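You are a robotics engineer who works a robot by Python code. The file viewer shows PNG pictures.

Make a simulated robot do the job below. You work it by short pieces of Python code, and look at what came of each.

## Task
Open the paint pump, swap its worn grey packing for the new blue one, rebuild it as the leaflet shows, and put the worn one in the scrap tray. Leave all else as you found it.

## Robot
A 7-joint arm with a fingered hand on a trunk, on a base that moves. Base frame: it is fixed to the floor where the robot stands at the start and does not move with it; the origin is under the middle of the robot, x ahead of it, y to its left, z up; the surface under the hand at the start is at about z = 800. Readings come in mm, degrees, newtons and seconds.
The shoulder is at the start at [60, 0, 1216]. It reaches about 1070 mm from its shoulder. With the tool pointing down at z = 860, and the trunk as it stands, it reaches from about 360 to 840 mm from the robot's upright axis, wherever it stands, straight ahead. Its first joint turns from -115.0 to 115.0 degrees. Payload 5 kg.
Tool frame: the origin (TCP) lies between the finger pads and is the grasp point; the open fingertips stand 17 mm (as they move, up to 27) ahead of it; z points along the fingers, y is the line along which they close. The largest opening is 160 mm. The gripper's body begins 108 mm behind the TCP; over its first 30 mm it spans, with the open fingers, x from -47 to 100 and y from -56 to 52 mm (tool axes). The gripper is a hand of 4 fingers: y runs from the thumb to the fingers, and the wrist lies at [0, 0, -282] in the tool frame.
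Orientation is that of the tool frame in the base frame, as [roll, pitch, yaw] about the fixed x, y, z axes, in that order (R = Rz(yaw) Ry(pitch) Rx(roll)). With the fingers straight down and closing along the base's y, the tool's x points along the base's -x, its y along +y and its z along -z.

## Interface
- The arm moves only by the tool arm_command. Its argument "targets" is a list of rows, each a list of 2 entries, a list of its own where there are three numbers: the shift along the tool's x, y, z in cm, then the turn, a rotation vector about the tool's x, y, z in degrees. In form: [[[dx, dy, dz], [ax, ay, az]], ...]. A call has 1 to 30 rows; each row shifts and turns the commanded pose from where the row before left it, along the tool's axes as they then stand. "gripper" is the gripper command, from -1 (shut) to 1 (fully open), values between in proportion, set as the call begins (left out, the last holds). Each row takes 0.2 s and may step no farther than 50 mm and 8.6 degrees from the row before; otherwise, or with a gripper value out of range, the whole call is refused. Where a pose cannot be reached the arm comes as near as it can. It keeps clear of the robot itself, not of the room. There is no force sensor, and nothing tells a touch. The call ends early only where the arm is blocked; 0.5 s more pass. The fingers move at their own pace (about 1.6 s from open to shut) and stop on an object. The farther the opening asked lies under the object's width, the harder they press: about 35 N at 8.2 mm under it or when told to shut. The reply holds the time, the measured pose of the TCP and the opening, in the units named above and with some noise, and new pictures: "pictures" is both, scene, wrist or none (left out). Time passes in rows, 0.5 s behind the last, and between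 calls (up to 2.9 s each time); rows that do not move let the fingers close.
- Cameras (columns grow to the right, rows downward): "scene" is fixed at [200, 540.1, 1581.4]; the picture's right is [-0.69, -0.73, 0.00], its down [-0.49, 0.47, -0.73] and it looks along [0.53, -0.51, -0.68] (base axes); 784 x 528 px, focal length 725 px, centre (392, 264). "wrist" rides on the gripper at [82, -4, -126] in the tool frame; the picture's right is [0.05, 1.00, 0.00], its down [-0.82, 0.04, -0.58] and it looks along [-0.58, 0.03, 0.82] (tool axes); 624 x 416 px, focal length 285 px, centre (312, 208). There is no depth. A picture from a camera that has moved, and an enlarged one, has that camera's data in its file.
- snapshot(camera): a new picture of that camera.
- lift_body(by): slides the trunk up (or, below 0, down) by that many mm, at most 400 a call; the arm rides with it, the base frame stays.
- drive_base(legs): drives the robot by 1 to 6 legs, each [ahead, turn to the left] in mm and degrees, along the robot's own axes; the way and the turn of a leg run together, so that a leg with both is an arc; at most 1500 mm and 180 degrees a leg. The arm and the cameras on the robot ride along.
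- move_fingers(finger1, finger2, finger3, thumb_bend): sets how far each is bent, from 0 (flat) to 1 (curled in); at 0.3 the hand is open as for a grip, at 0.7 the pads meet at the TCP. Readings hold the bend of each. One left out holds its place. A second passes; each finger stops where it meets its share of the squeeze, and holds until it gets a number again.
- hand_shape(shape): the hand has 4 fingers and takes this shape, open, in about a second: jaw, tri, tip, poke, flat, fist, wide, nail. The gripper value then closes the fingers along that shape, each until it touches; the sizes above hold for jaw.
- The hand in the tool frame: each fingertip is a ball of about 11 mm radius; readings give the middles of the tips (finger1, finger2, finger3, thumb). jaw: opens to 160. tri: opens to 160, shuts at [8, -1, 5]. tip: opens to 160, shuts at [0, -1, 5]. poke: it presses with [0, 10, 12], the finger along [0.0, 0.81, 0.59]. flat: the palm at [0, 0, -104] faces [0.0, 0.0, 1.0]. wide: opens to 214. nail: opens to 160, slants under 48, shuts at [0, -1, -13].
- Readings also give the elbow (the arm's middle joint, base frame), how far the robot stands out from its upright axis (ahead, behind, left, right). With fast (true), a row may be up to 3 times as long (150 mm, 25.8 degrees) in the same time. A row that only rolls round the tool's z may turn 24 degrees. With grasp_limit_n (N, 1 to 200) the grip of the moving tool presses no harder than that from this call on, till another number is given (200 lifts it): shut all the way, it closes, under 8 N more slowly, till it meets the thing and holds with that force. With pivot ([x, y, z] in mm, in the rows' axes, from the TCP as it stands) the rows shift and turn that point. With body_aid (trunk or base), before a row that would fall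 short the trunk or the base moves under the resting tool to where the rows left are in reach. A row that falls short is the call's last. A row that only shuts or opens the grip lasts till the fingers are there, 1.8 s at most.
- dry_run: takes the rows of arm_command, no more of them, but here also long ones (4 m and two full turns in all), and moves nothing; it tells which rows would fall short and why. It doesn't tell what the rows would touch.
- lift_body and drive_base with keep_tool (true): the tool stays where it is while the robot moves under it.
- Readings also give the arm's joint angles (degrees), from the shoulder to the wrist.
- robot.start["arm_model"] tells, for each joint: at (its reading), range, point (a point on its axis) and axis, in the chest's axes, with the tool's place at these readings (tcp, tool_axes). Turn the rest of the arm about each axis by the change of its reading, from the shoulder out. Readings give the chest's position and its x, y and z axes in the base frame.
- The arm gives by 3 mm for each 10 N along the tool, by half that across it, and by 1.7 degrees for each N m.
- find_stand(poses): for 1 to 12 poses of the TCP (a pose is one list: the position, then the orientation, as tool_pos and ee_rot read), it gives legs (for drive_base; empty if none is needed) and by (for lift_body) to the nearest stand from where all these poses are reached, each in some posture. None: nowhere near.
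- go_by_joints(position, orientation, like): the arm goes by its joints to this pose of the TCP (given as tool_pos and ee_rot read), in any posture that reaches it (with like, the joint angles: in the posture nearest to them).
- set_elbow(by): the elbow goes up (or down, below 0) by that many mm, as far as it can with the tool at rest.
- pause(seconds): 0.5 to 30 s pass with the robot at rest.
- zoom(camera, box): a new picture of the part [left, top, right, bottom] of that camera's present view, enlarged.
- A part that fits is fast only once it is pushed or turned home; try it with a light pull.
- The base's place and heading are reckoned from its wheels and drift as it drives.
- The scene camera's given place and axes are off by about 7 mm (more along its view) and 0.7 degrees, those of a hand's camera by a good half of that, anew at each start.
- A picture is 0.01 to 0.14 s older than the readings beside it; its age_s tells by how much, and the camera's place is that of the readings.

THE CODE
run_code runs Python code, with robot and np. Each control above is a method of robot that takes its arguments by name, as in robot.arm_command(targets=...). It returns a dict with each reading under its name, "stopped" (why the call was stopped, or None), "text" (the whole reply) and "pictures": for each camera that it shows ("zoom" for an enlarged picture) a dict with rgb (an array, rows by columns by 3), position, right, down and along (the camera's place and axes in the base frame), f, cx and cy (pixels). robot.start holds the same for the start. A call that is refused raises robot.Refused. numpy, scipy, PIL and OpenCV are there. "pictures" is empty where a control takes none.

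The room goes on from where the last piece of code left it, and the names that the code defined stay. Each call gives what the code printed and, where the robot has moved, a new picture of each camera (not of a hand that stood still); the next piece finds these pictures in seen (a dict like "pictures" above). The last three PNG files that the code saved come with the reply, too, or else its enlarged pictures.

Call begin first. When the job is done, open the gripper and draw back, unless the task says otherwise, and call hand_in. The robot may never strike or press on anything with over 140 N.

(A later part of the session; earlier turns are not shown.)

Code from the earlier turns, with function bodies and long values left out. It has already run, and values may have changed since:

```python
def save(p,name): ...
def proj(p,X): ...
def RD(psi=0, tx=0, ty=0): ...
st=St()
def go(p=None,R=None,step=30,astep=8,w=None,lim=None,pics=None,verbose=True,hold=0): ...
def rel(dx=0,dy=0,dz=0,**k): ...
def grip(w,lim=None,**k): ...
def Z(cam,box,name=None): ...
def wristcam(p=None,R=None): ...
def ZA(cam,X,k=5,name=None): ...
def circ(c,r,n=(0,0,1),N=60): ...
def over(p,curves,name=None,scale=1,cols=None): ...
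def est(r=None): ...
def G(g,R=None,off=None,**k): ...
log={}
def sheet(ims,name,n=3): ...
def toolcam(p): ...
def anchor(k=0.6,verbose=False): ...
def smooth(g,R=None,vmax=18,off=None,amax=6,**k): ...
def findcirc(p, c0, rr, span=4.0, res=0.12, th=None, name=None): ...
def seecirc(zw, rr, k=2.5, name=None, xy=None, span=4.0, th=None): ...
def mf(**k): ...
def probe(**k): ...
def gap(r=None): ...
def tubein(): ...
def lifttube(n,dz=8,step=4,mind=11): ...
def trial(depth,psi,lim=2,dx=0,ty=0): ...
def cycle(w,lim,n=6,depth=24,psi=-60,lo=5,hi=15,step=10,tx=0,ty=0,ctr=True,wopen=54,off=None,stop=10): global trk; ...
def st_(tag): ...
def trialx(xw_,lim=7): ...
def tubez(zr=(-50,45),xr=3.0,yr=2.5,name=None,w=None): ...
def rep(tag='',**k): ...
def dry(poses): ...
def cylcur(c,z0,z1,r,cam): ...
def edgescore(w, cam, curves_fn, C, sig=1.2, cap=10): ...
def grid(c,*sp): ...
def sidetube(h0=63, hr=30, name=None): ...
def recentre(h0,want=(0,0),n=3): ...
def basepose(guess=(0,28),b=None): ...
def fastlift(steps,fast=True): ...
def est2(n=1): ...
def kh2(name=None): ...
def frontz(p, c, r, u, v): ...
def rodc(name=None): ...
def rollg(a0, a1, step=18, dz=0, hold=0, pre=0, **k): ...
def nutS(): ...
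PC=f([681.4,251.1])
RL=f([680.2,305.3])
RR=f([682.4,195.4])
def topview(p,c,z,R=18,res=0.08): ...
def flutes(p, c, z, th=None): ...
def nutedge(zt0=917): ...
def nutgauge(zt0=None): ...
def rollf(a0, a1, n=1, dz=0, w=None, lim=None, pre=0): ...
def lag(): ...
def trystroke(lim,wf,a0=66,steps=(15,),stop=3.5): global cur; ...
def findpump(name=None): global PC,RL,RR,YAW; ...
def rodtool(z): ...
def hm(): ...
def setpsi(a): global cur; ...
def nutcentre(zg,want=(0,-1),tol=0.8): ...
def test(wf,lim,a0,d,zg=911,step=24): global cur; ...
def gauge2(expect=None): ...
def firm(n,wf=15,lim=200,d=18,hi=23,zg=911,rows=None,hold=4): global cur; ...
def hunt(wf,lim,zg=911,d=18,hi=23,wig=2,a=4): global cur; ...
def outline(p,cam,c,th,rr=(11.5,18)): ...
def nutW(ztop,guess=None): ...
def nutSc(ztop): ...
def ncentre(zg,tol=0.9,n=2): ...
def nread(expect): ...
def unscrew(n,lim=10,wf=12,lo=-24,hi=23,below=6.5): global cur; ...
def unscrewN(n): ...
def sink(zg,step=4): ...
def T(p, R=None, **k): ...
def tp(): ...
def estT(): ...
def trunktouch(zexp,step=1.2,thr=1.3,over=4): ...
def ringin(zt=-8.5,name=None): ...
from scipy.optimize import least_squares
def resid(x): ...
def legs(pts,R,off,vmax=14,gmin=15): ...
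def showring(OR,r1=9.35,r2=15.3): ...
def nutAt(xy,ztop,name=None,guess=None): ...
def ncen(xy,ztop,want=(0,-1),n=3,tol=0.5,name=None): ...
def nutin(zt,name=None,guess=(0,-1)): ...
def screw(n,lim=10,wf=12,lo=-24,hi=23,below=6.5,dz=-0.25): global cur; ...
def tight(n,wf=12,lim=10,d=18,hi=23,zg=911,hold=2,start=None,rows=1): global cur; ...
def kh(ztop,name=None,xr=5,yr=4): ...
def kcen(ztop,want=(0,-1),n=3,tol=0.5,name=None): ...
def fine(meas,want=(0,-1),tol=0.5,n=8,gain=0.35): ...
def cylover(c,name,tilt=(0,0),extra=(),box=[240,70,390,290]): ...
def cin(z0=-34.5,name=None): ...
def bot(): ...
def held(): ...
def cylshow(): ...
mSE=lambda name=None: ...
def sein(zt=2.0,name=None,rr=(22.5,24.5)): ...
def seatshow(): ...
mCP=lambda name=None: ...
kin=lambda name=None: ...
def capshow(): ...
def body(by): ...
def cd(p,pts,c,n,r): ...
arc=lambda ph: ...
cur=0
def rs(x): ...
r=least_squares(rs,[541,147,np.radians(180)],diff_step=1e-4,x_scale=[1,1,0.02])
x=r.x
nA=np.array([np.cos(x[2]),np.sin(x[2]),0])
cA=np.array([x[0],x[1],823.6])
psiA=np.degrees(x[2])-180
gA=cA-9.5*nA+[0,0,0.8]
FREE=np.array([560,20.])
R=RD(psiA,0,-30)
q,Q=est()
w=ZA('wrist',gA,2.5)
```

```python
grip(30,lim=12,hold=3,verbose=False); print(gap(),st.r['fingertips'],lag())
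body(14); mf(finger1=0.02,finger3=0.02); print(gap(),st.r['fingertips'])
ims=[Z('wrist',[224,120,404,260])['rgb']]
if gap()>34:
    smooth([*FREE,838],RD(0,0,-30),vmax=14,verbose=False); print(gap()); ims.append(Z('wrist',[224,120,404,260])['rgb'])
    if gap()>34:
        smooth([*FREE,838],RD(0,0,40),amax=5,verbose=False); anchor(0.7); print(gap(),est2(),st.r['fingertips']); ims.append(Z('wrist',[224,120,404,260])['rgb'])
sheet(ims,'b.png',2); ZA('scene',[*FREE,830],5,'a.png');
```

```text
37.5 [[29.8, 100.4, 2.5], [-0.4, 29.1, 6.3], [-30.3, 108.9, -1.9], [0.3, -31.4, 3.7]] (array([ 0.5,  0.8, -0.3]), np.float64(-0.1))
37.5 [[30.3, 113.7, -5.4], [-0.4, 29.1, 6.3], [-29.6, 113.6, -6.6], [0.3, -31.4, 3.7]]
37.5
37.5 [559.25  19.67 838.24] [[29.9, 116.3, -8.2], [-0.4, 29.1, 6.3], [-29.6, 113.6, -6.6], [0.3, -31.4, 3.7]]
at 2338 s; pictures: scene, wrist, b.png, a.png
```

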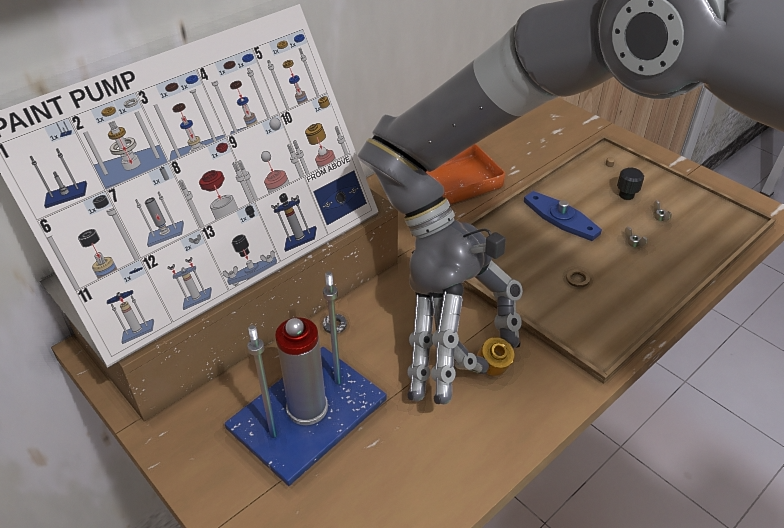

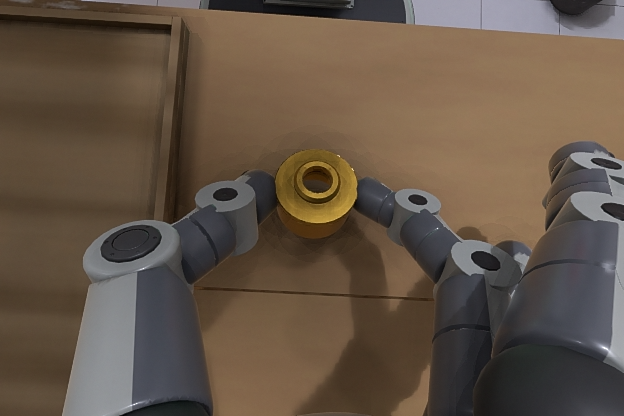

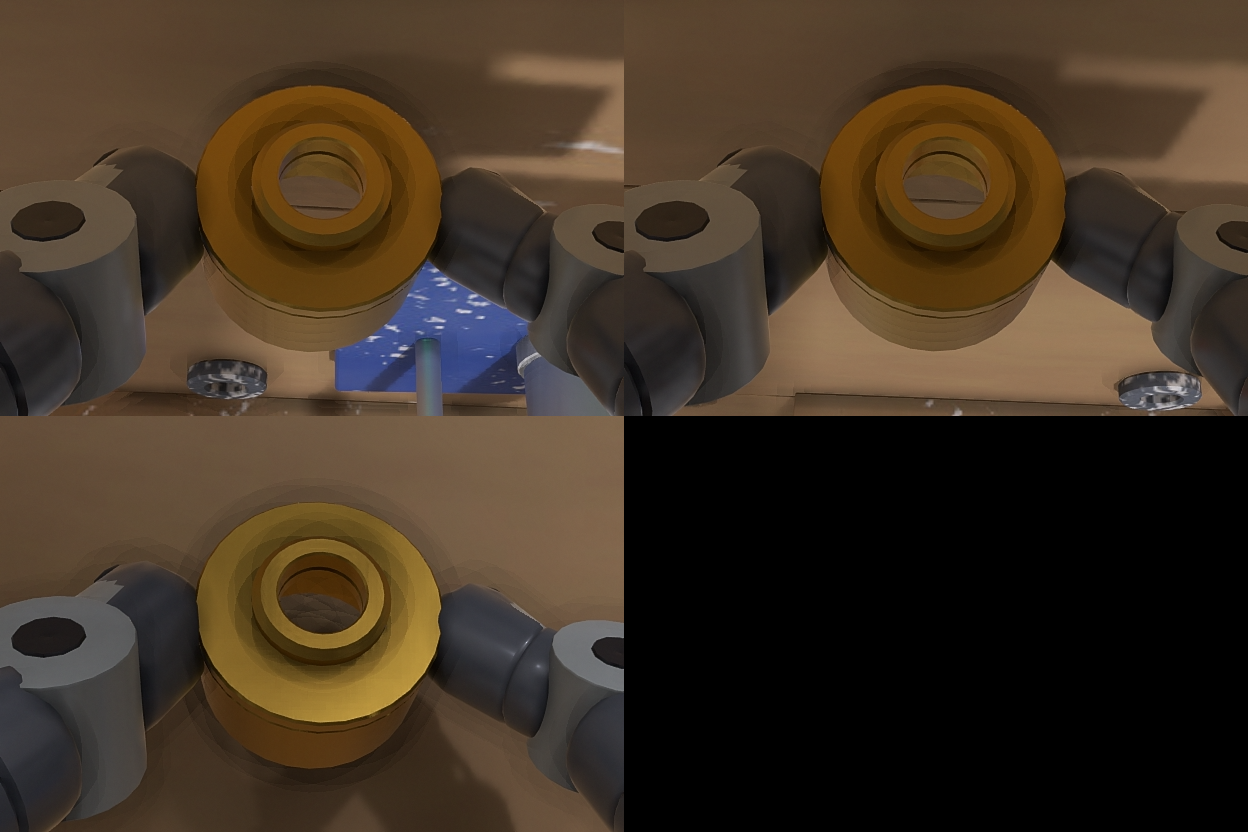

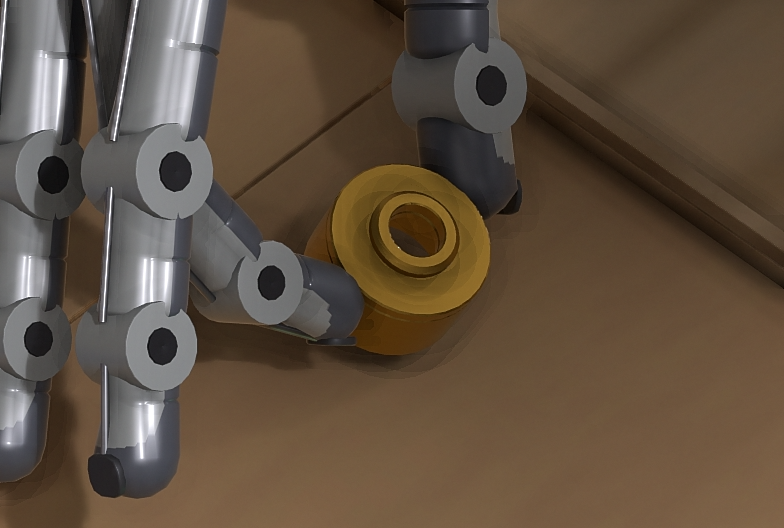

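```python
body(-(est2()[2]-826)); body(-(est2()[2]-823.8)); print(est2(),lag(),gap())
grip(64,hold=2,verbose=False)
go(st.p+st.R@np.array([0,0,-25]),step=10,verbose=False); rel(dz=30,verbose=False)
cur=0; G([*FREE,880],RD(0),verbose=False,hold=1); anchor(0.7)
w=ZA('wrist',[*FREE,825],3,'b.png'); ZA('scene',[*FREE,825],5,'a.png');
```

```text
[559.42  19.95 824.16] (array([0.3, 0.1, 1.5]), np.float64(-0.0)) 37.5
at 2344 s; pictures: scene, wrist, b.png, a.png
```

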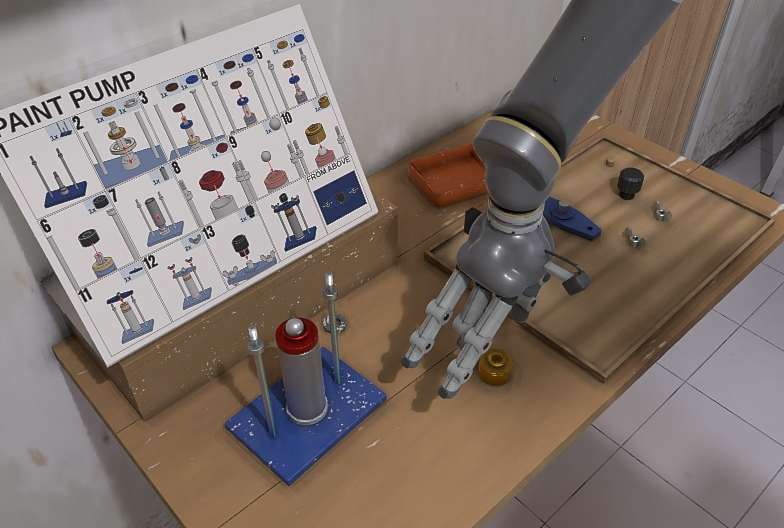

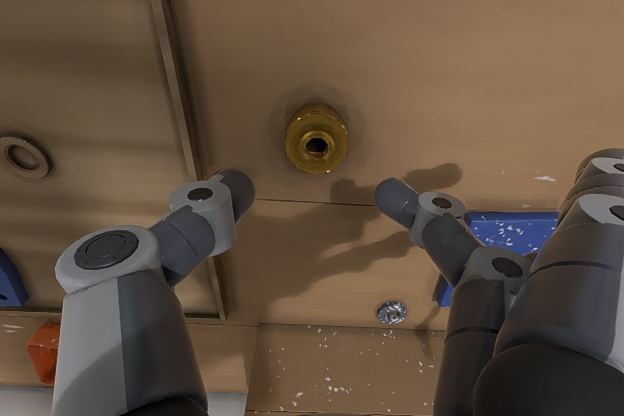

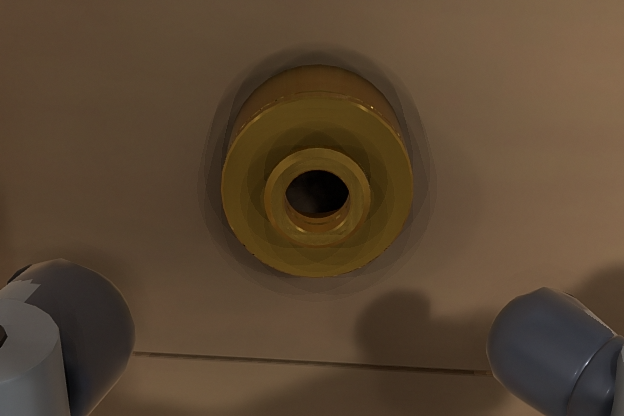

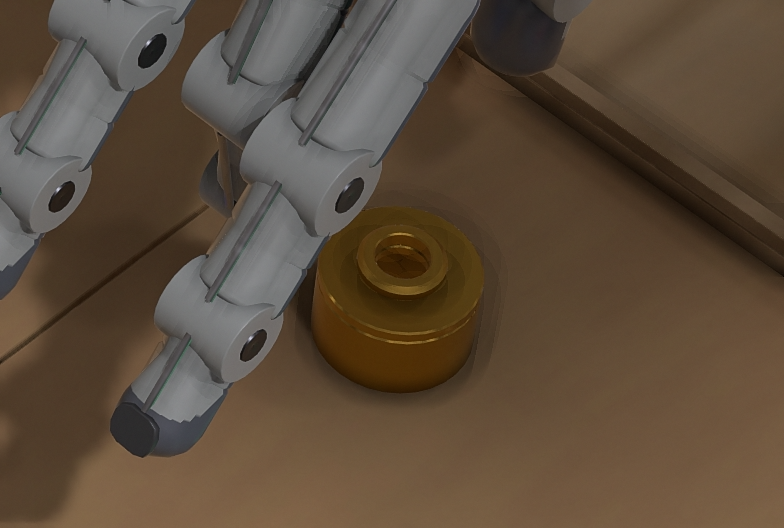

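```python
c,pk=findcirc(w,[*FREE,826.4],(21,22.8),span=6); CP=c[:2]; ZCP=826.4; print(c,pk)
setpsi(-65); grip(58,verbose=False); G([*CP,860],RD(cur),verbose=False,hold=1); anchor(0.6)
fine(mCP,gain=0.6,n=4); body(-(est2()[2]-817)); anchor(0.4); c=fine(mCP,want=(0.1,-1.2),gain=0.45); print(est2(),st.r['fingertips'])
z=est2()[2]
if abs(z-817)>1.2: body(817-z); c=fine(mCP,want=(0.1,-1.2),gain=0.45); print(est2())
zc=c[2]
grip(28,lim=12,hold=3,verbose=False); print(gap(),st.r['fingertips'],sein(zc,rr=(21,22.8)))
body(5); print(gap(),sein(zc,rr=(21,22.8))); body(10); cc=sein(zc,'b.png',rr=(21,22.8)); print(gap(),cc,st.r['trunk travel left (down, up)'])
```

```text
[555.5   20.48 826.4 ] [(21.36, 1.65), (21.96, 2.36)]
[ 1.1 -0.1 38.4] [-0.4 -0.2 39.5] [-0.7 -1.3 39.9] [ 0.9 -0.7 38.2] 
[ 0.5 -0.8 -4.2] 
[555.52  21.1  817.02] [[29.7, 122.2, -13.7], [0.1, 39.6, 6.7], [-30.8, 124.9, -15.4], [-0.4, -40.2, 4.2]]
37.3 [[29.7, 96.3, 4.2], [0.2, 29.1, 5.8], [-30.7, 96.6, 4.6], [0.3, -31.2, 4.1]] (array([ 0.02, -0.5 , -4.18]), [(21.6, 2.73), (22.2, 1.73)])
37.3 (array([ 0.08, -0.44, -4.18]), [(21.6, 2.62), (22.2, 1.62)])
37.3 (array([ 0.14, -0.44, -4.18]), [(21.6, 2.48)]) [-872.0, 118.0]
at 2353 s; pictures: scene, wrist, b.png
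```

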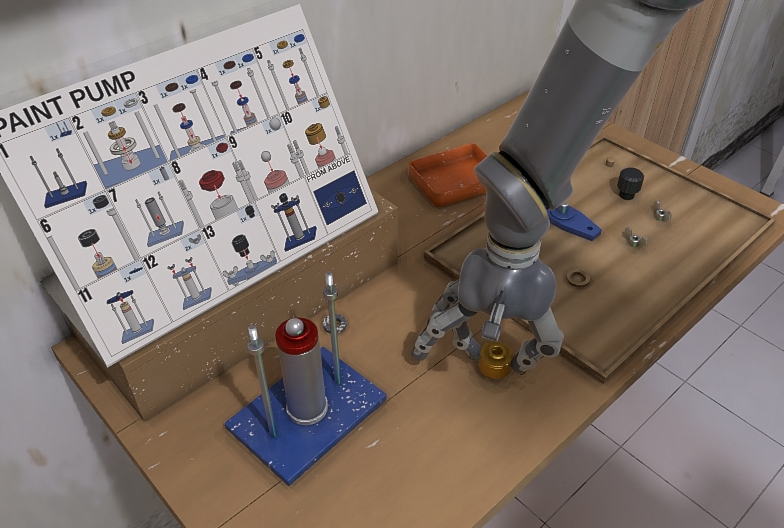

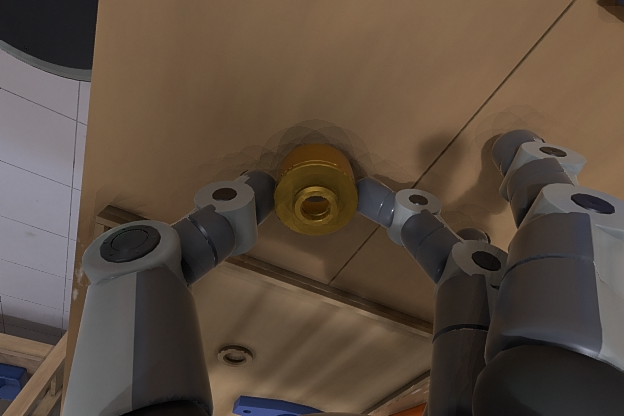

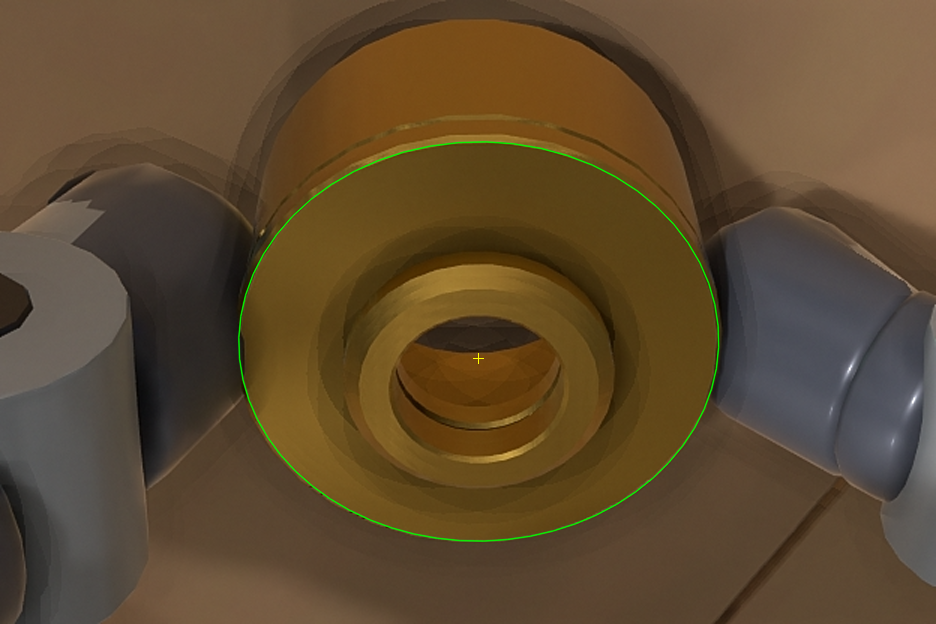

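```python
OK_=np.array([0.14,-0.44,-4.18]); kin=lambda name=None: sein(-4.18,name,rr=(21,22.8))[0]
smooth([590,30,1010],RD(cur),off=OK_,vmax=16,verbose=False); body(45); anchor(0.8); q,Q=est(); print(gap(),kin(),q+Q@OK_,st.r['trunk travel left (down, up)'])
if gap()>33 and (q+Q@OK_)[2]>1050:
    smooth([PC[0],PC[1]+0.8,1055],RD(cur),off=OK_,vmax=14,verbose=False); anchor(0.6); G([PC[0]-0.2,PC[1]+1.0,1055],RD(cur),off=OK_,verbose=False); print(gap(),kin())
    q,Q=est()
    if gap()>33: body(-((q+Q@OK_)[2]-1013))
CS=np.array([673.4,247.4])
capshow();
```

```text
37.3 [ 1.1  -0.62 -4.18] [ 590.57   29.47 1053.43] [-917.0, 73.0]
37.3 [ 1.04 -0.8  -4.18]
shoulder [ 672.27  248.82 1013.32] 37.3 (array([-0.9,  0.9,  1. ]), np.float64(-0.3)) [ 1.04 -0.8  -4.18]
at 2365 s; pictures: scene, wrist, b.png, a.png
```

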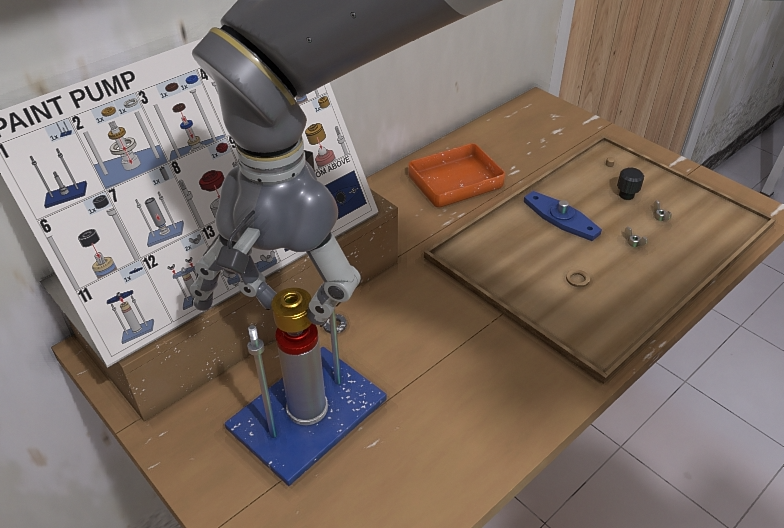

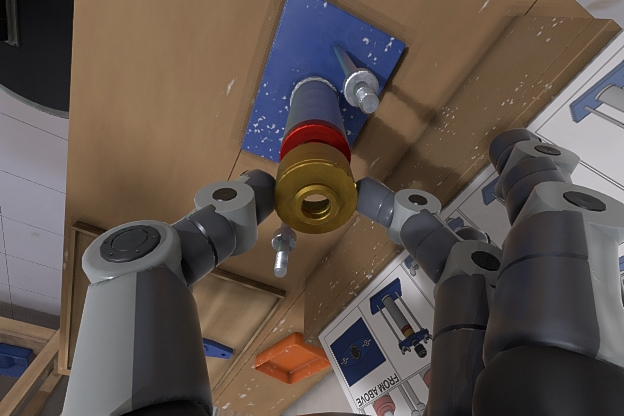

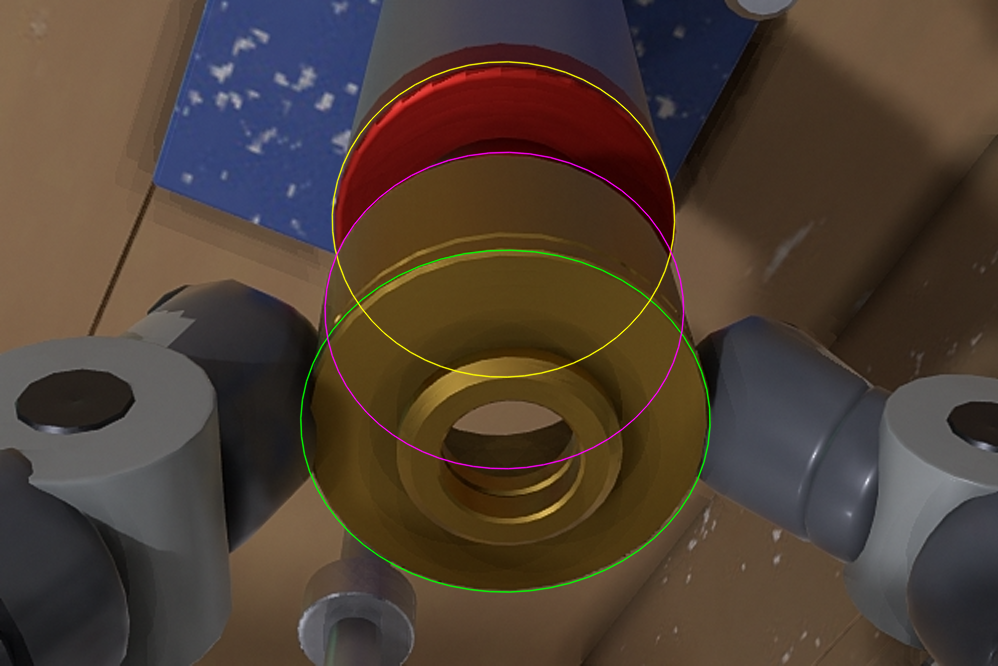

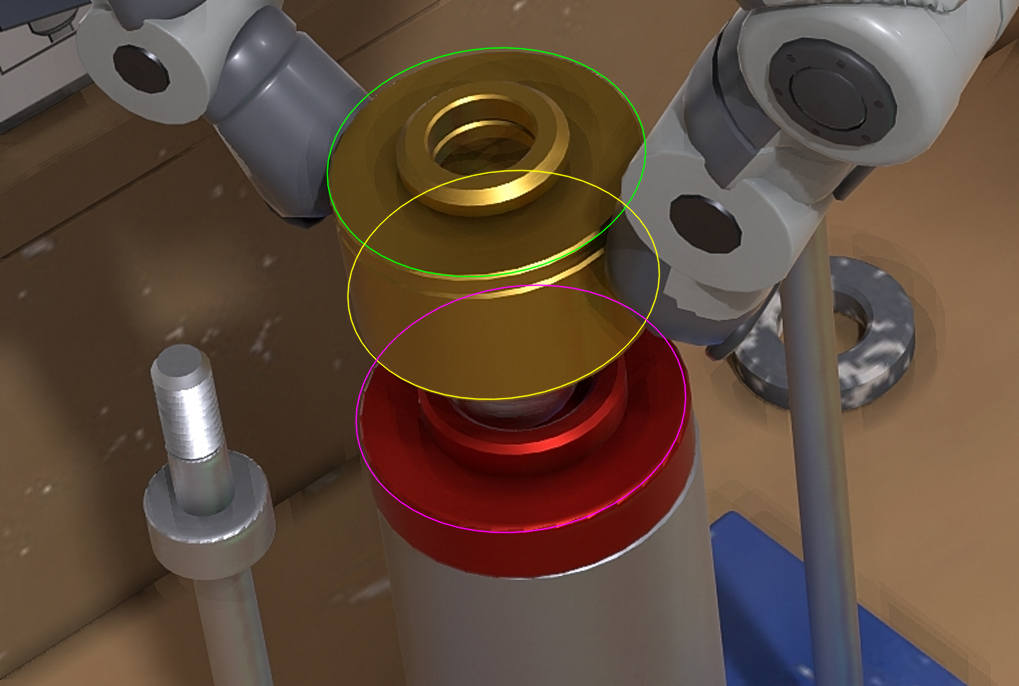

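```python
OK_=kin(); go(st.p+np.array([0.4,-0.6,0]),verbose=False)
for zt in (999,994,990,987.2):
    q,Q=est(); body(-((q+Q@OK_)[2]-zt)); q,Q=est(); c=kin(); print(q+Q@OK_,lag(),gap(),c)
    if np.abs(c[:2]-OK_[:2]).max()>2.5 or lag()[0][2]>3.5: print('odd'); capshow(); break
else:
    grip(58,hold=2,verbose=False); body(62)
    s=ZA('scene',[*PC,975],6,'a.png'); b,pb=findcirc(s,[*PC,987.5],(20.5,23),span=4); print(b,pb,b[:2]-PC)
    b,pb=findcirc(log['cap_s'],[681.4,251.1,987.5],(20.5,23),span=4); print(b,pb,b[:2]-[681.4,251.1])
    ZA('wrist',[*PC,985],4,'b.png')
```

```text
[673.45 248.02 999.31] (array([ 0.3, -0.6,  1.3]), np.float64(-0.3)) 37.3 [ 1.16 -0.74 -4.18]
[672.87 247.36 994.49] (array([-0.6, -1. ,  1.1]), np.float64(-0.3)) 37.3 [ 1.1  -0.74 -4.18]
[672.2  247.33 990.72] (array([-1.2, -0.4,  2.8]), np.float64(-0.3)) 37.3 [ 1.1  -0.74 -4.18]
[673.86 247.51 987.5 ] (array([ 0.6, -0.4,  2.8]), np.float64(-0.3)) 37.3 [ 0.98 -0.86 -4.18]
[673.13 246.59 987.5 ] [(21.22, 1.89), (21.82, 3.01)] [-1.24 -0.22]
[681.24 251.18 987.5 ] [(21.22, 2.05), (21.82, 2.5)] [-0.16  0.08]
at 2371 s; pictures: scene, wrist, a.png, b.png
```

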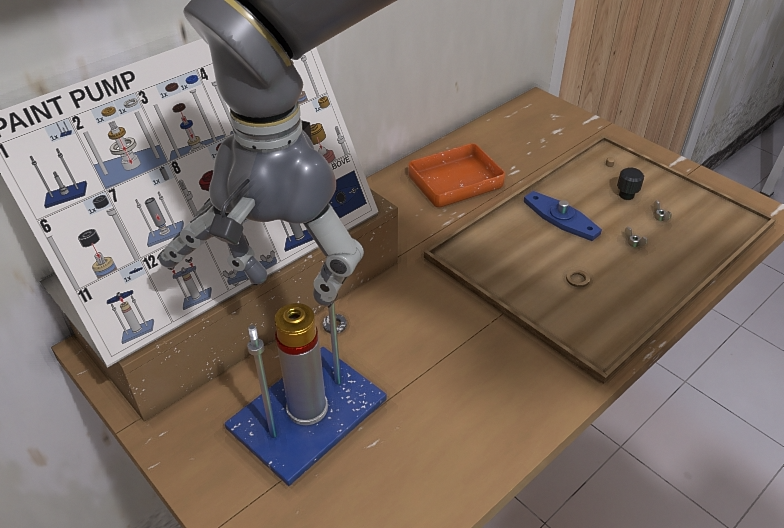

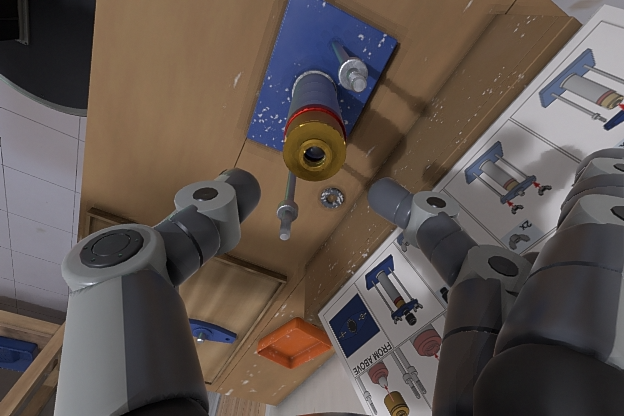

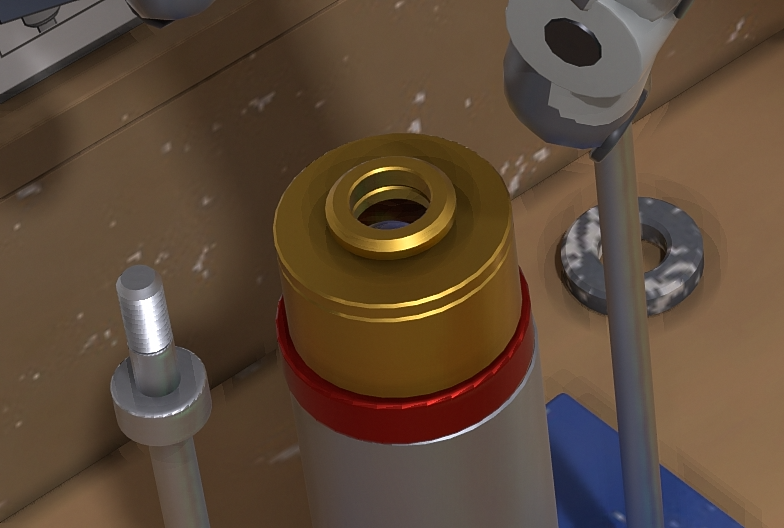

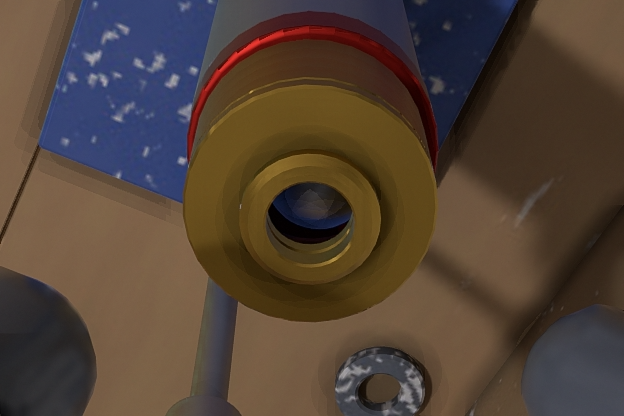

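```python
findpump(); PSI0=90+YAW; print(RL,RR,YAW)
setpsi(PSI0-180); G([*PC,1045],RD(cur),verbose=False,hold=1); anchor(0.6)
def rodtips(names=None):
    q,Q=est(); out=[]
    for i,X in enumerate((RL,RR)):
        w=ZA('wrist',[*X,1014.5],6); ct=Q.T@(np.array([*X,1014.5])-q); c,pk=findcirc(toolcam(w),ct,(2.6,3.6),span=4,name=names and names[i]); out.append(c); print(c,pk,q+Q@c)
    return np.array(out)
rt=rodtips(['a.png','b.png']); d=rt[0]-rt[1]; print(np.linalg.norm(d),np.degrees(np.arctan2(d[1],d[0])),rt.mean(0))
save(log['yoke_s'],'c.png')
```

```text
pump: n 5 res 0.45 turn 3.47 PC [674.37 246.82]
[669.89 300.84] [678.74 191.28] 4.570126970806513
[56.13 -0.55 36.86] [(2.84, 3.46)] [ 670.71  301.41 1014.5 ]
[-54.27  -1.21  37.61] [(2.96, 2.52)] [ 678.76  191.3  1014.5 ]
110.40381168791603 0.3411434605766741 [ 0.93 -0.88 37.23]
at 2372 s; pictures: scene, wrist, a.png, b.png, c.png
```

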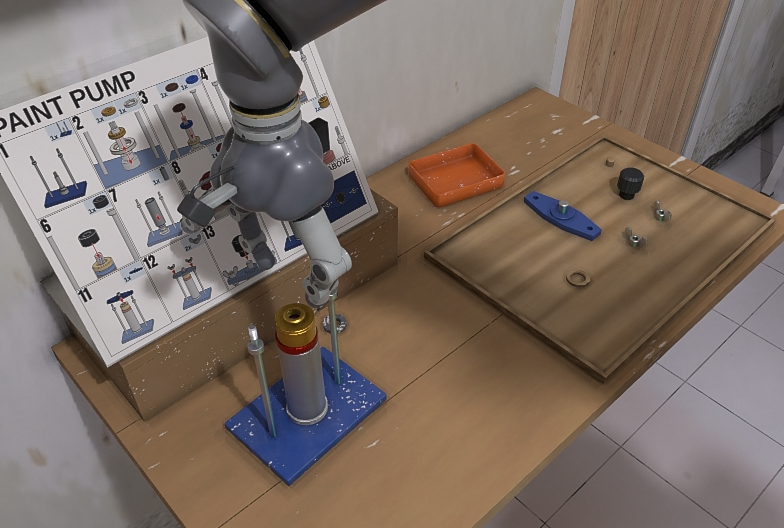

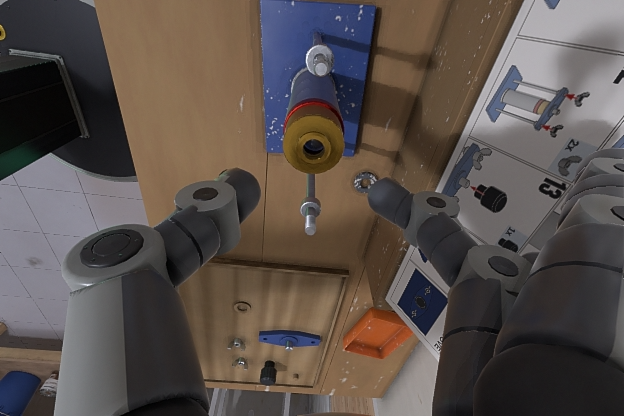

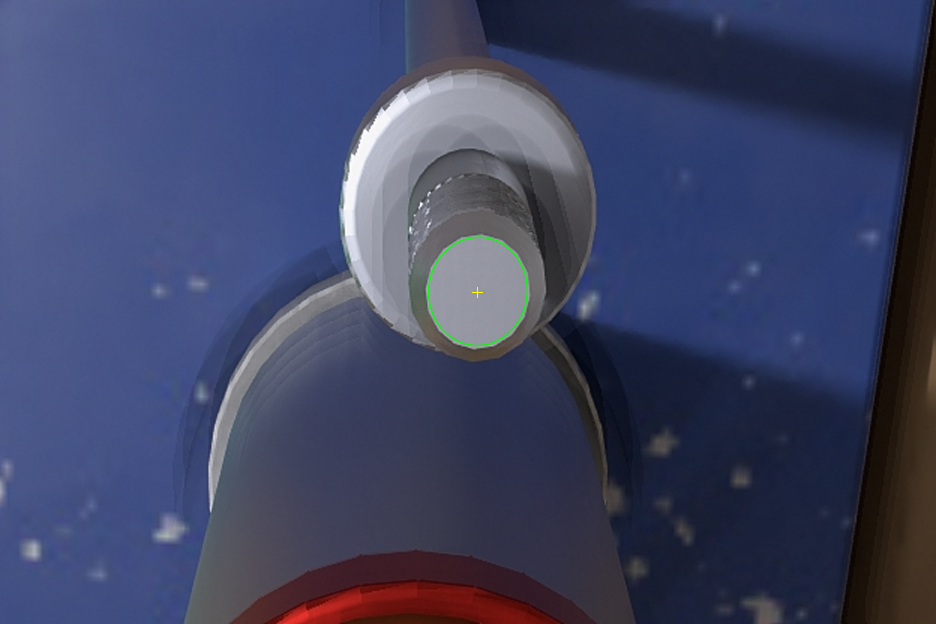

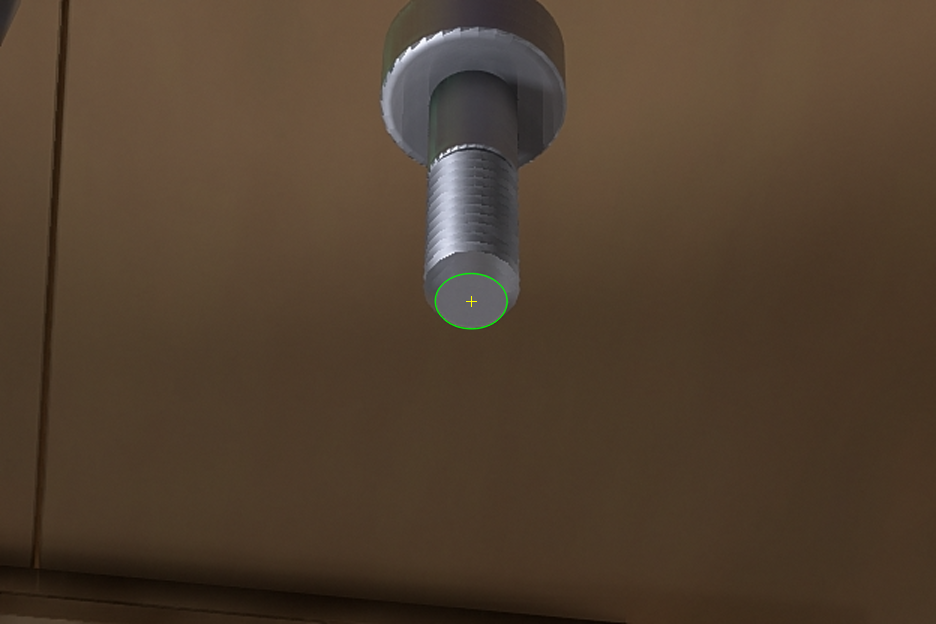

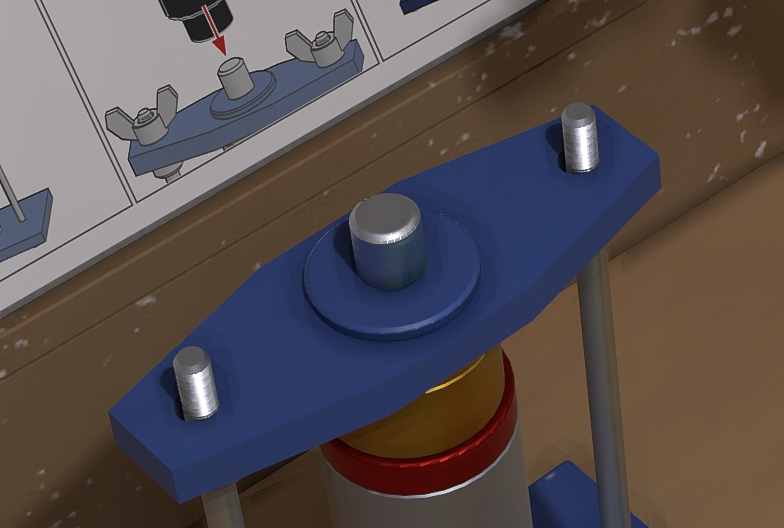

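```python
YK=np.array([691.2,-299.9])
G([660,60,1035],RD(-45),verbose=False); cur=0
G([*YK,985],RD(0),verbose=False,hold=1); body(-(est2()[2]-875)); anchor(0.6); print(est2(),st.r['trunk travel left (down, up)'])
w=ZA('wrist',[*YK,825],2,'b.png'); s=ZA('scene',[*YK,825],6,'a.png')
o=log['yoke_s']
for z in (1015,1017,1019):
    b,pb=findcirc(o,[681.4,251.1,z],(5,9),span=5); print('stud',z,b,pb)
for z in (999,1001,1003):
    b,pb=findcirc(o,[681.4,251.1,z],(16,20),span=5); print('boss',z,b,pb)
for z in (837,839,841):
    a,pa=findcirc(w,[*YK,z],(5,9),span=5); print(z,a,pa)
for z in (822,824):
    a,pa=findcirc(w,[*YK,z],(16,20),span=5); print(z,a,pa)
for sx in (-55,55):
    a,pa=findcirc(w,[YK[0]+sx,YK[1],820.5],(3.5,6),span=6); print(sx,a,pa)
```

```text
[ 690.8  -299.61  875.8 ] [-797.0, 193.0]
stud 1015 [ 685.1   249.16 1015.  ] [(8.0, 3.25)]
stud 1017 [ 683.42  250.24 1017.  ] [(8.0, 3.26)]
stud 1019 [ 681.68  251.26 1019.  ] [(8.0, 3.26)]
boss 999 [684.44 249.64 999.  ] [(19.84, 2.26)]
boss 1001 [ 682.88  250.66 1001.  ] [(19.84, 2.2)]
boss 1003 [ 681.26  251.56 1003.  ] [(19.84, 2.22)]
837 [ 691.06 -300.7   837.  ] [(8.0, 3.41)]
839 [ 690.1  -300.76  839.  ] [(7.88, 3.41)]
841 [ 689.14 -300.82  841.  ] [(7.88, 3.41)]
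822 [ 690.04 -300.76  822.  ] [(19.6, 2.05)]
824 [ 689.14 -300.76  824.  ] [(19.48, 2.05)]
-55 [ 635.18 -300.98  820.5 ] [(4.82, 2.95)]
55 [ 744.16 -300.56  820.5 ] [(4.82, 2.84)]
at 2379 s; pictures: scene, wrist, b.png, a.png
```

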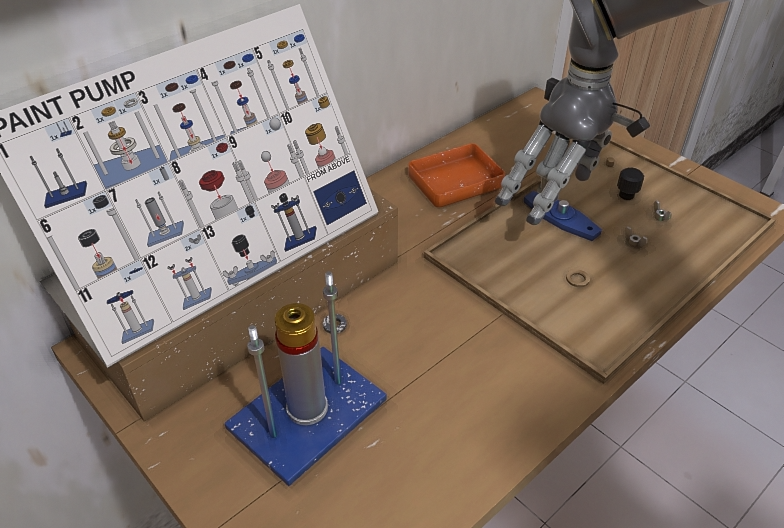

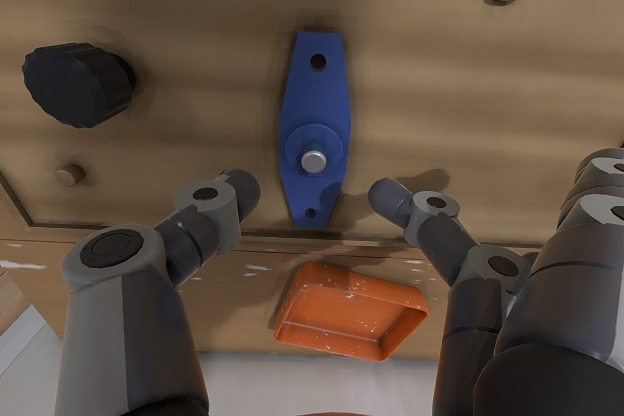

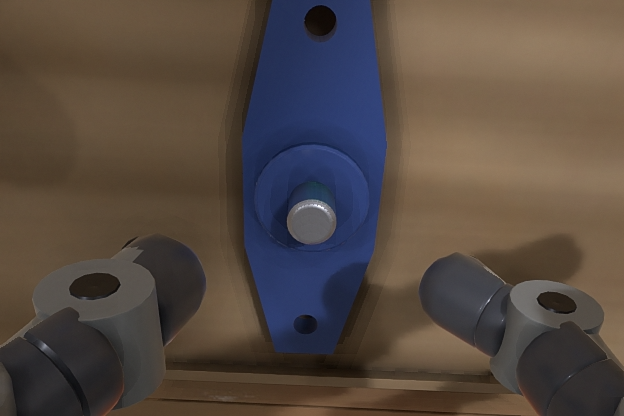

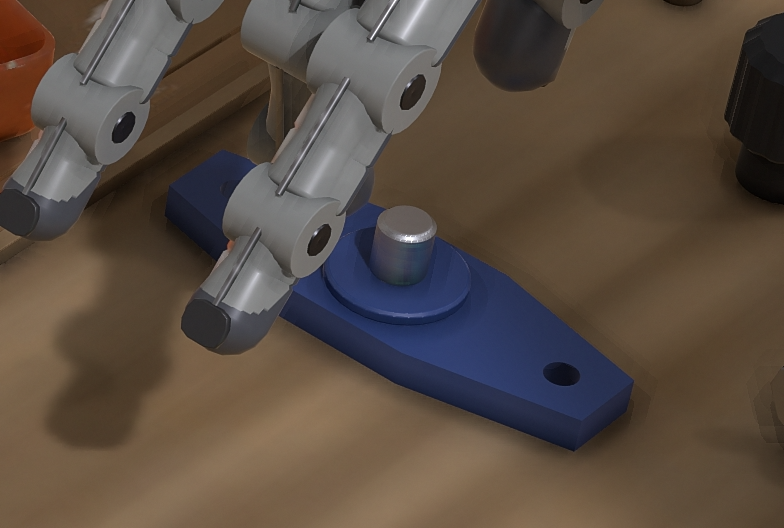

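```python
YK=np.array([690.4,-300.8]); body(25)
r=robot.hand_shape(shape='nail'); st.r=r; grip(30,lim=200,verbose=False); body(-25)
ZST=838.5
mST=lambda name=None: seecirc(ZST,(7.6,8.4),4,xy=YK,name=name)[0]
body(-(estT()[2]-850)); anchor(0.5); fine(mST,gain=0.6,n=4,want=(0,-1.6))
body(-(estT()[2]-824)); anchor(0.4); fine(mST,gain=0.45,want=(0,-1.6)); print(estT(),st.r['fingertips'])
for i in range(4):
    body(-1.5); l=lag()[0]; print(estT(),l)
    if l[2]>1.3 or estT()[2]<820.3: break
print(mST('b.png')); ZA('scene',[*YK,830],6,'a.png');
```

```text
[-0.  -1.4 11.8] 
[ -0.2  -1.5 -14.4] 
[ 690.51 -300.48  824.14] [[29.6, 124.8, -14.9], [-0.4, 24.7, -12.1], [-30.2, 123.2, -12.4], [0.3, -27.6, -14.2]]
[ 690.61 -300.74  823.29] [ 0.2 -0.4  0.9]
[ 690.88 -300.35  820.42] [ 0.4 -0.4  1. ]
[ 691.07 -300.34  820.55] [ 0.4  0.9 -0.1]
[ 691.07 -300.64  820.43] [0.4 0.6 1.3]
[ -0.33  -1.36 -18.07]
at 2389 s; pictures: scene, wrist, b.png, a.png
```

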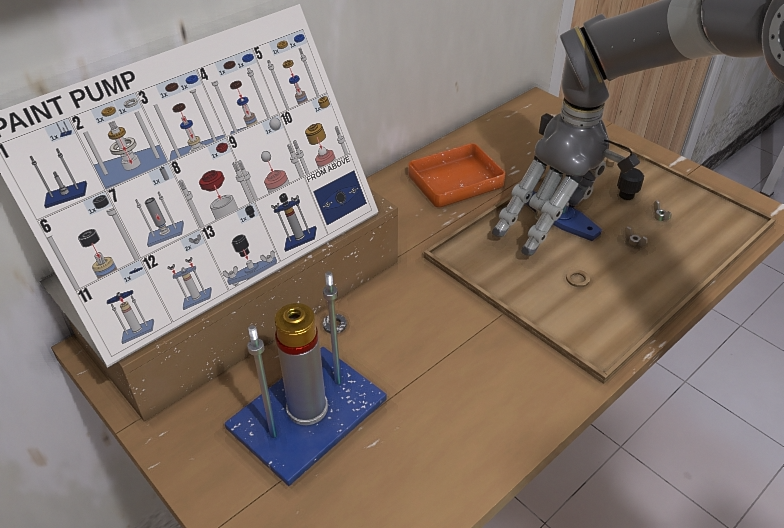

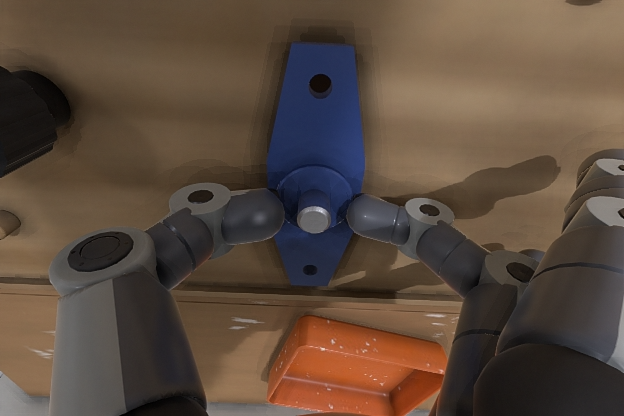

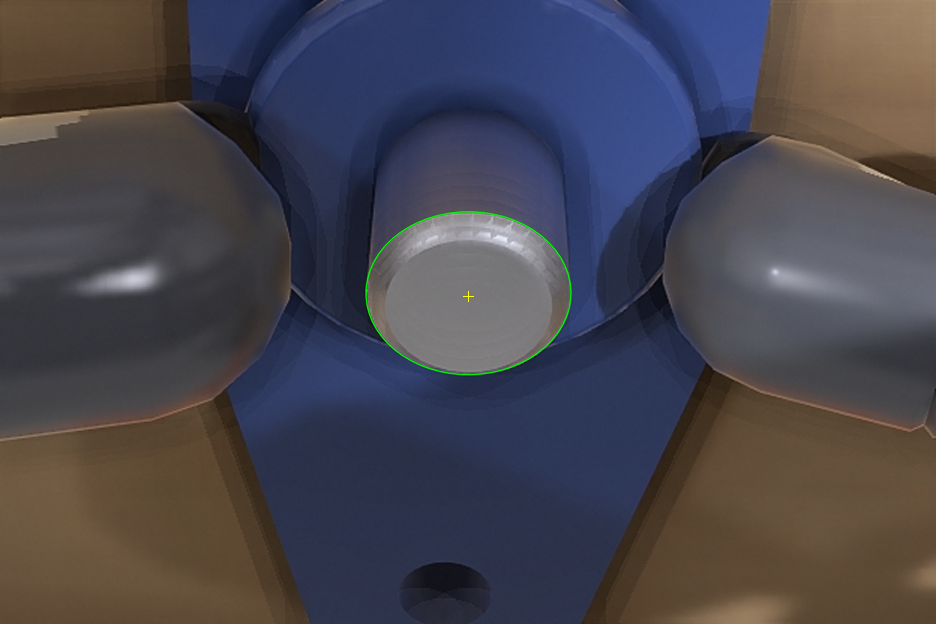

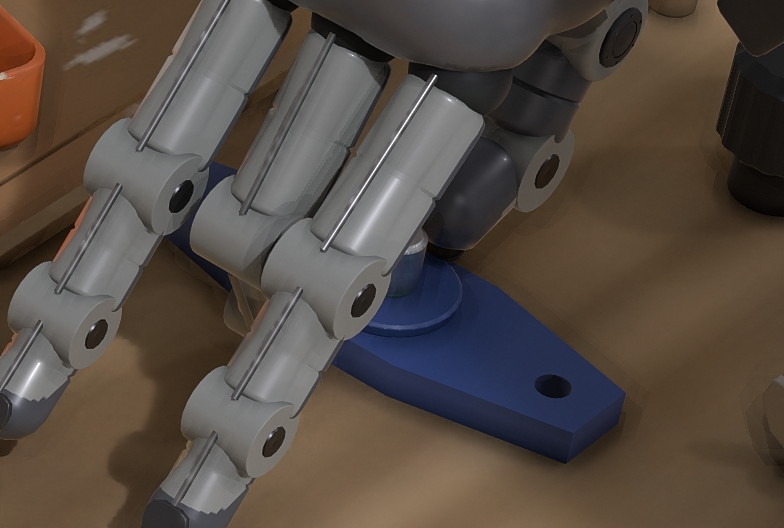

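```python
body(2.0); print(estT(),lag())
grip(0,lim=15,hold=3,verbose=False); print(gap(),st.r['fingertips'],lag(),estT())
def holes(zt=0.5,names=None,guess=None):
    out=[]
    for i,sx in enumerate((55,-55)):
        g=np.array([sx,-1.3,zt]) if guess is None else guess[i]; u,v=proj(wristcam(np.zeros(3),np.eye(3)),g)
        w=Z('wrist',[u-52,v-35,u+52,v+35]); c,pk=findcirc(toolcam(w),g,(4.5,5.2),span=4,name=names and names[i]); out.append(c)
    return np.array(out)
def stud(zt=-18):
    w=Z('wrist',[262,182,366,252]); c,pk=findcirc(toolcam(w),[0,-1.3,zt],(7.6,8.4),span=4); return c.round(2),pk
print(holes(2).round(2).tolist(),stud())
body(5); print(gap(),holes(2).round(2).tolist(),stud())
body(10); H=holes(2,['a.png','b.png']); print(gap(),H.round(2).tolist(),stud(),st.r['fingertips']); ZA('scene',[*YK,840],6,'c.png');
```

```text
[ 690.57 -300.13  820.94] (array([-0.1,  1.1, -0.2]), np.float64(-0.1))
17.0 [[29.1, 117.6, -8.8], [-0.6, 19.1, -13.9], [-30.0, 118.4, -10.2], [0.0, -20.9, -15.3]] (array([ 0.3,  0.8, -0.9]), np.float64(-0.1)) [ 691.02 -300.38  820.22]
[[54.84, -1.4, 2.0], [-56.54, -0.68, 2.0]] (array([ -0.64,  -1.1 , -18.  ]), [(8.08, 3.08)])
10.8 [[55.2, -1.04, 2.0], [-55.1, 0.52, 2.0]] (array([  0.38,   0.28, -18.  ]), [(7.96, 2.55)])
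9.8 [[55.32, -1.22, 2.0], [-54.86, 0.58, 2.0]] (array([  0.56,   0.28, -18.  ]), [(7.84, 2.4)]) [[29.6, 95.1, 4.5], [-0.6, 15.9, -12.7], [-30.5, 94.4, 5.3], [-0.1, -16.9, -14.9]]
at 2393 s; pictures: scene, wrist, a.png, b.png, c.png
```

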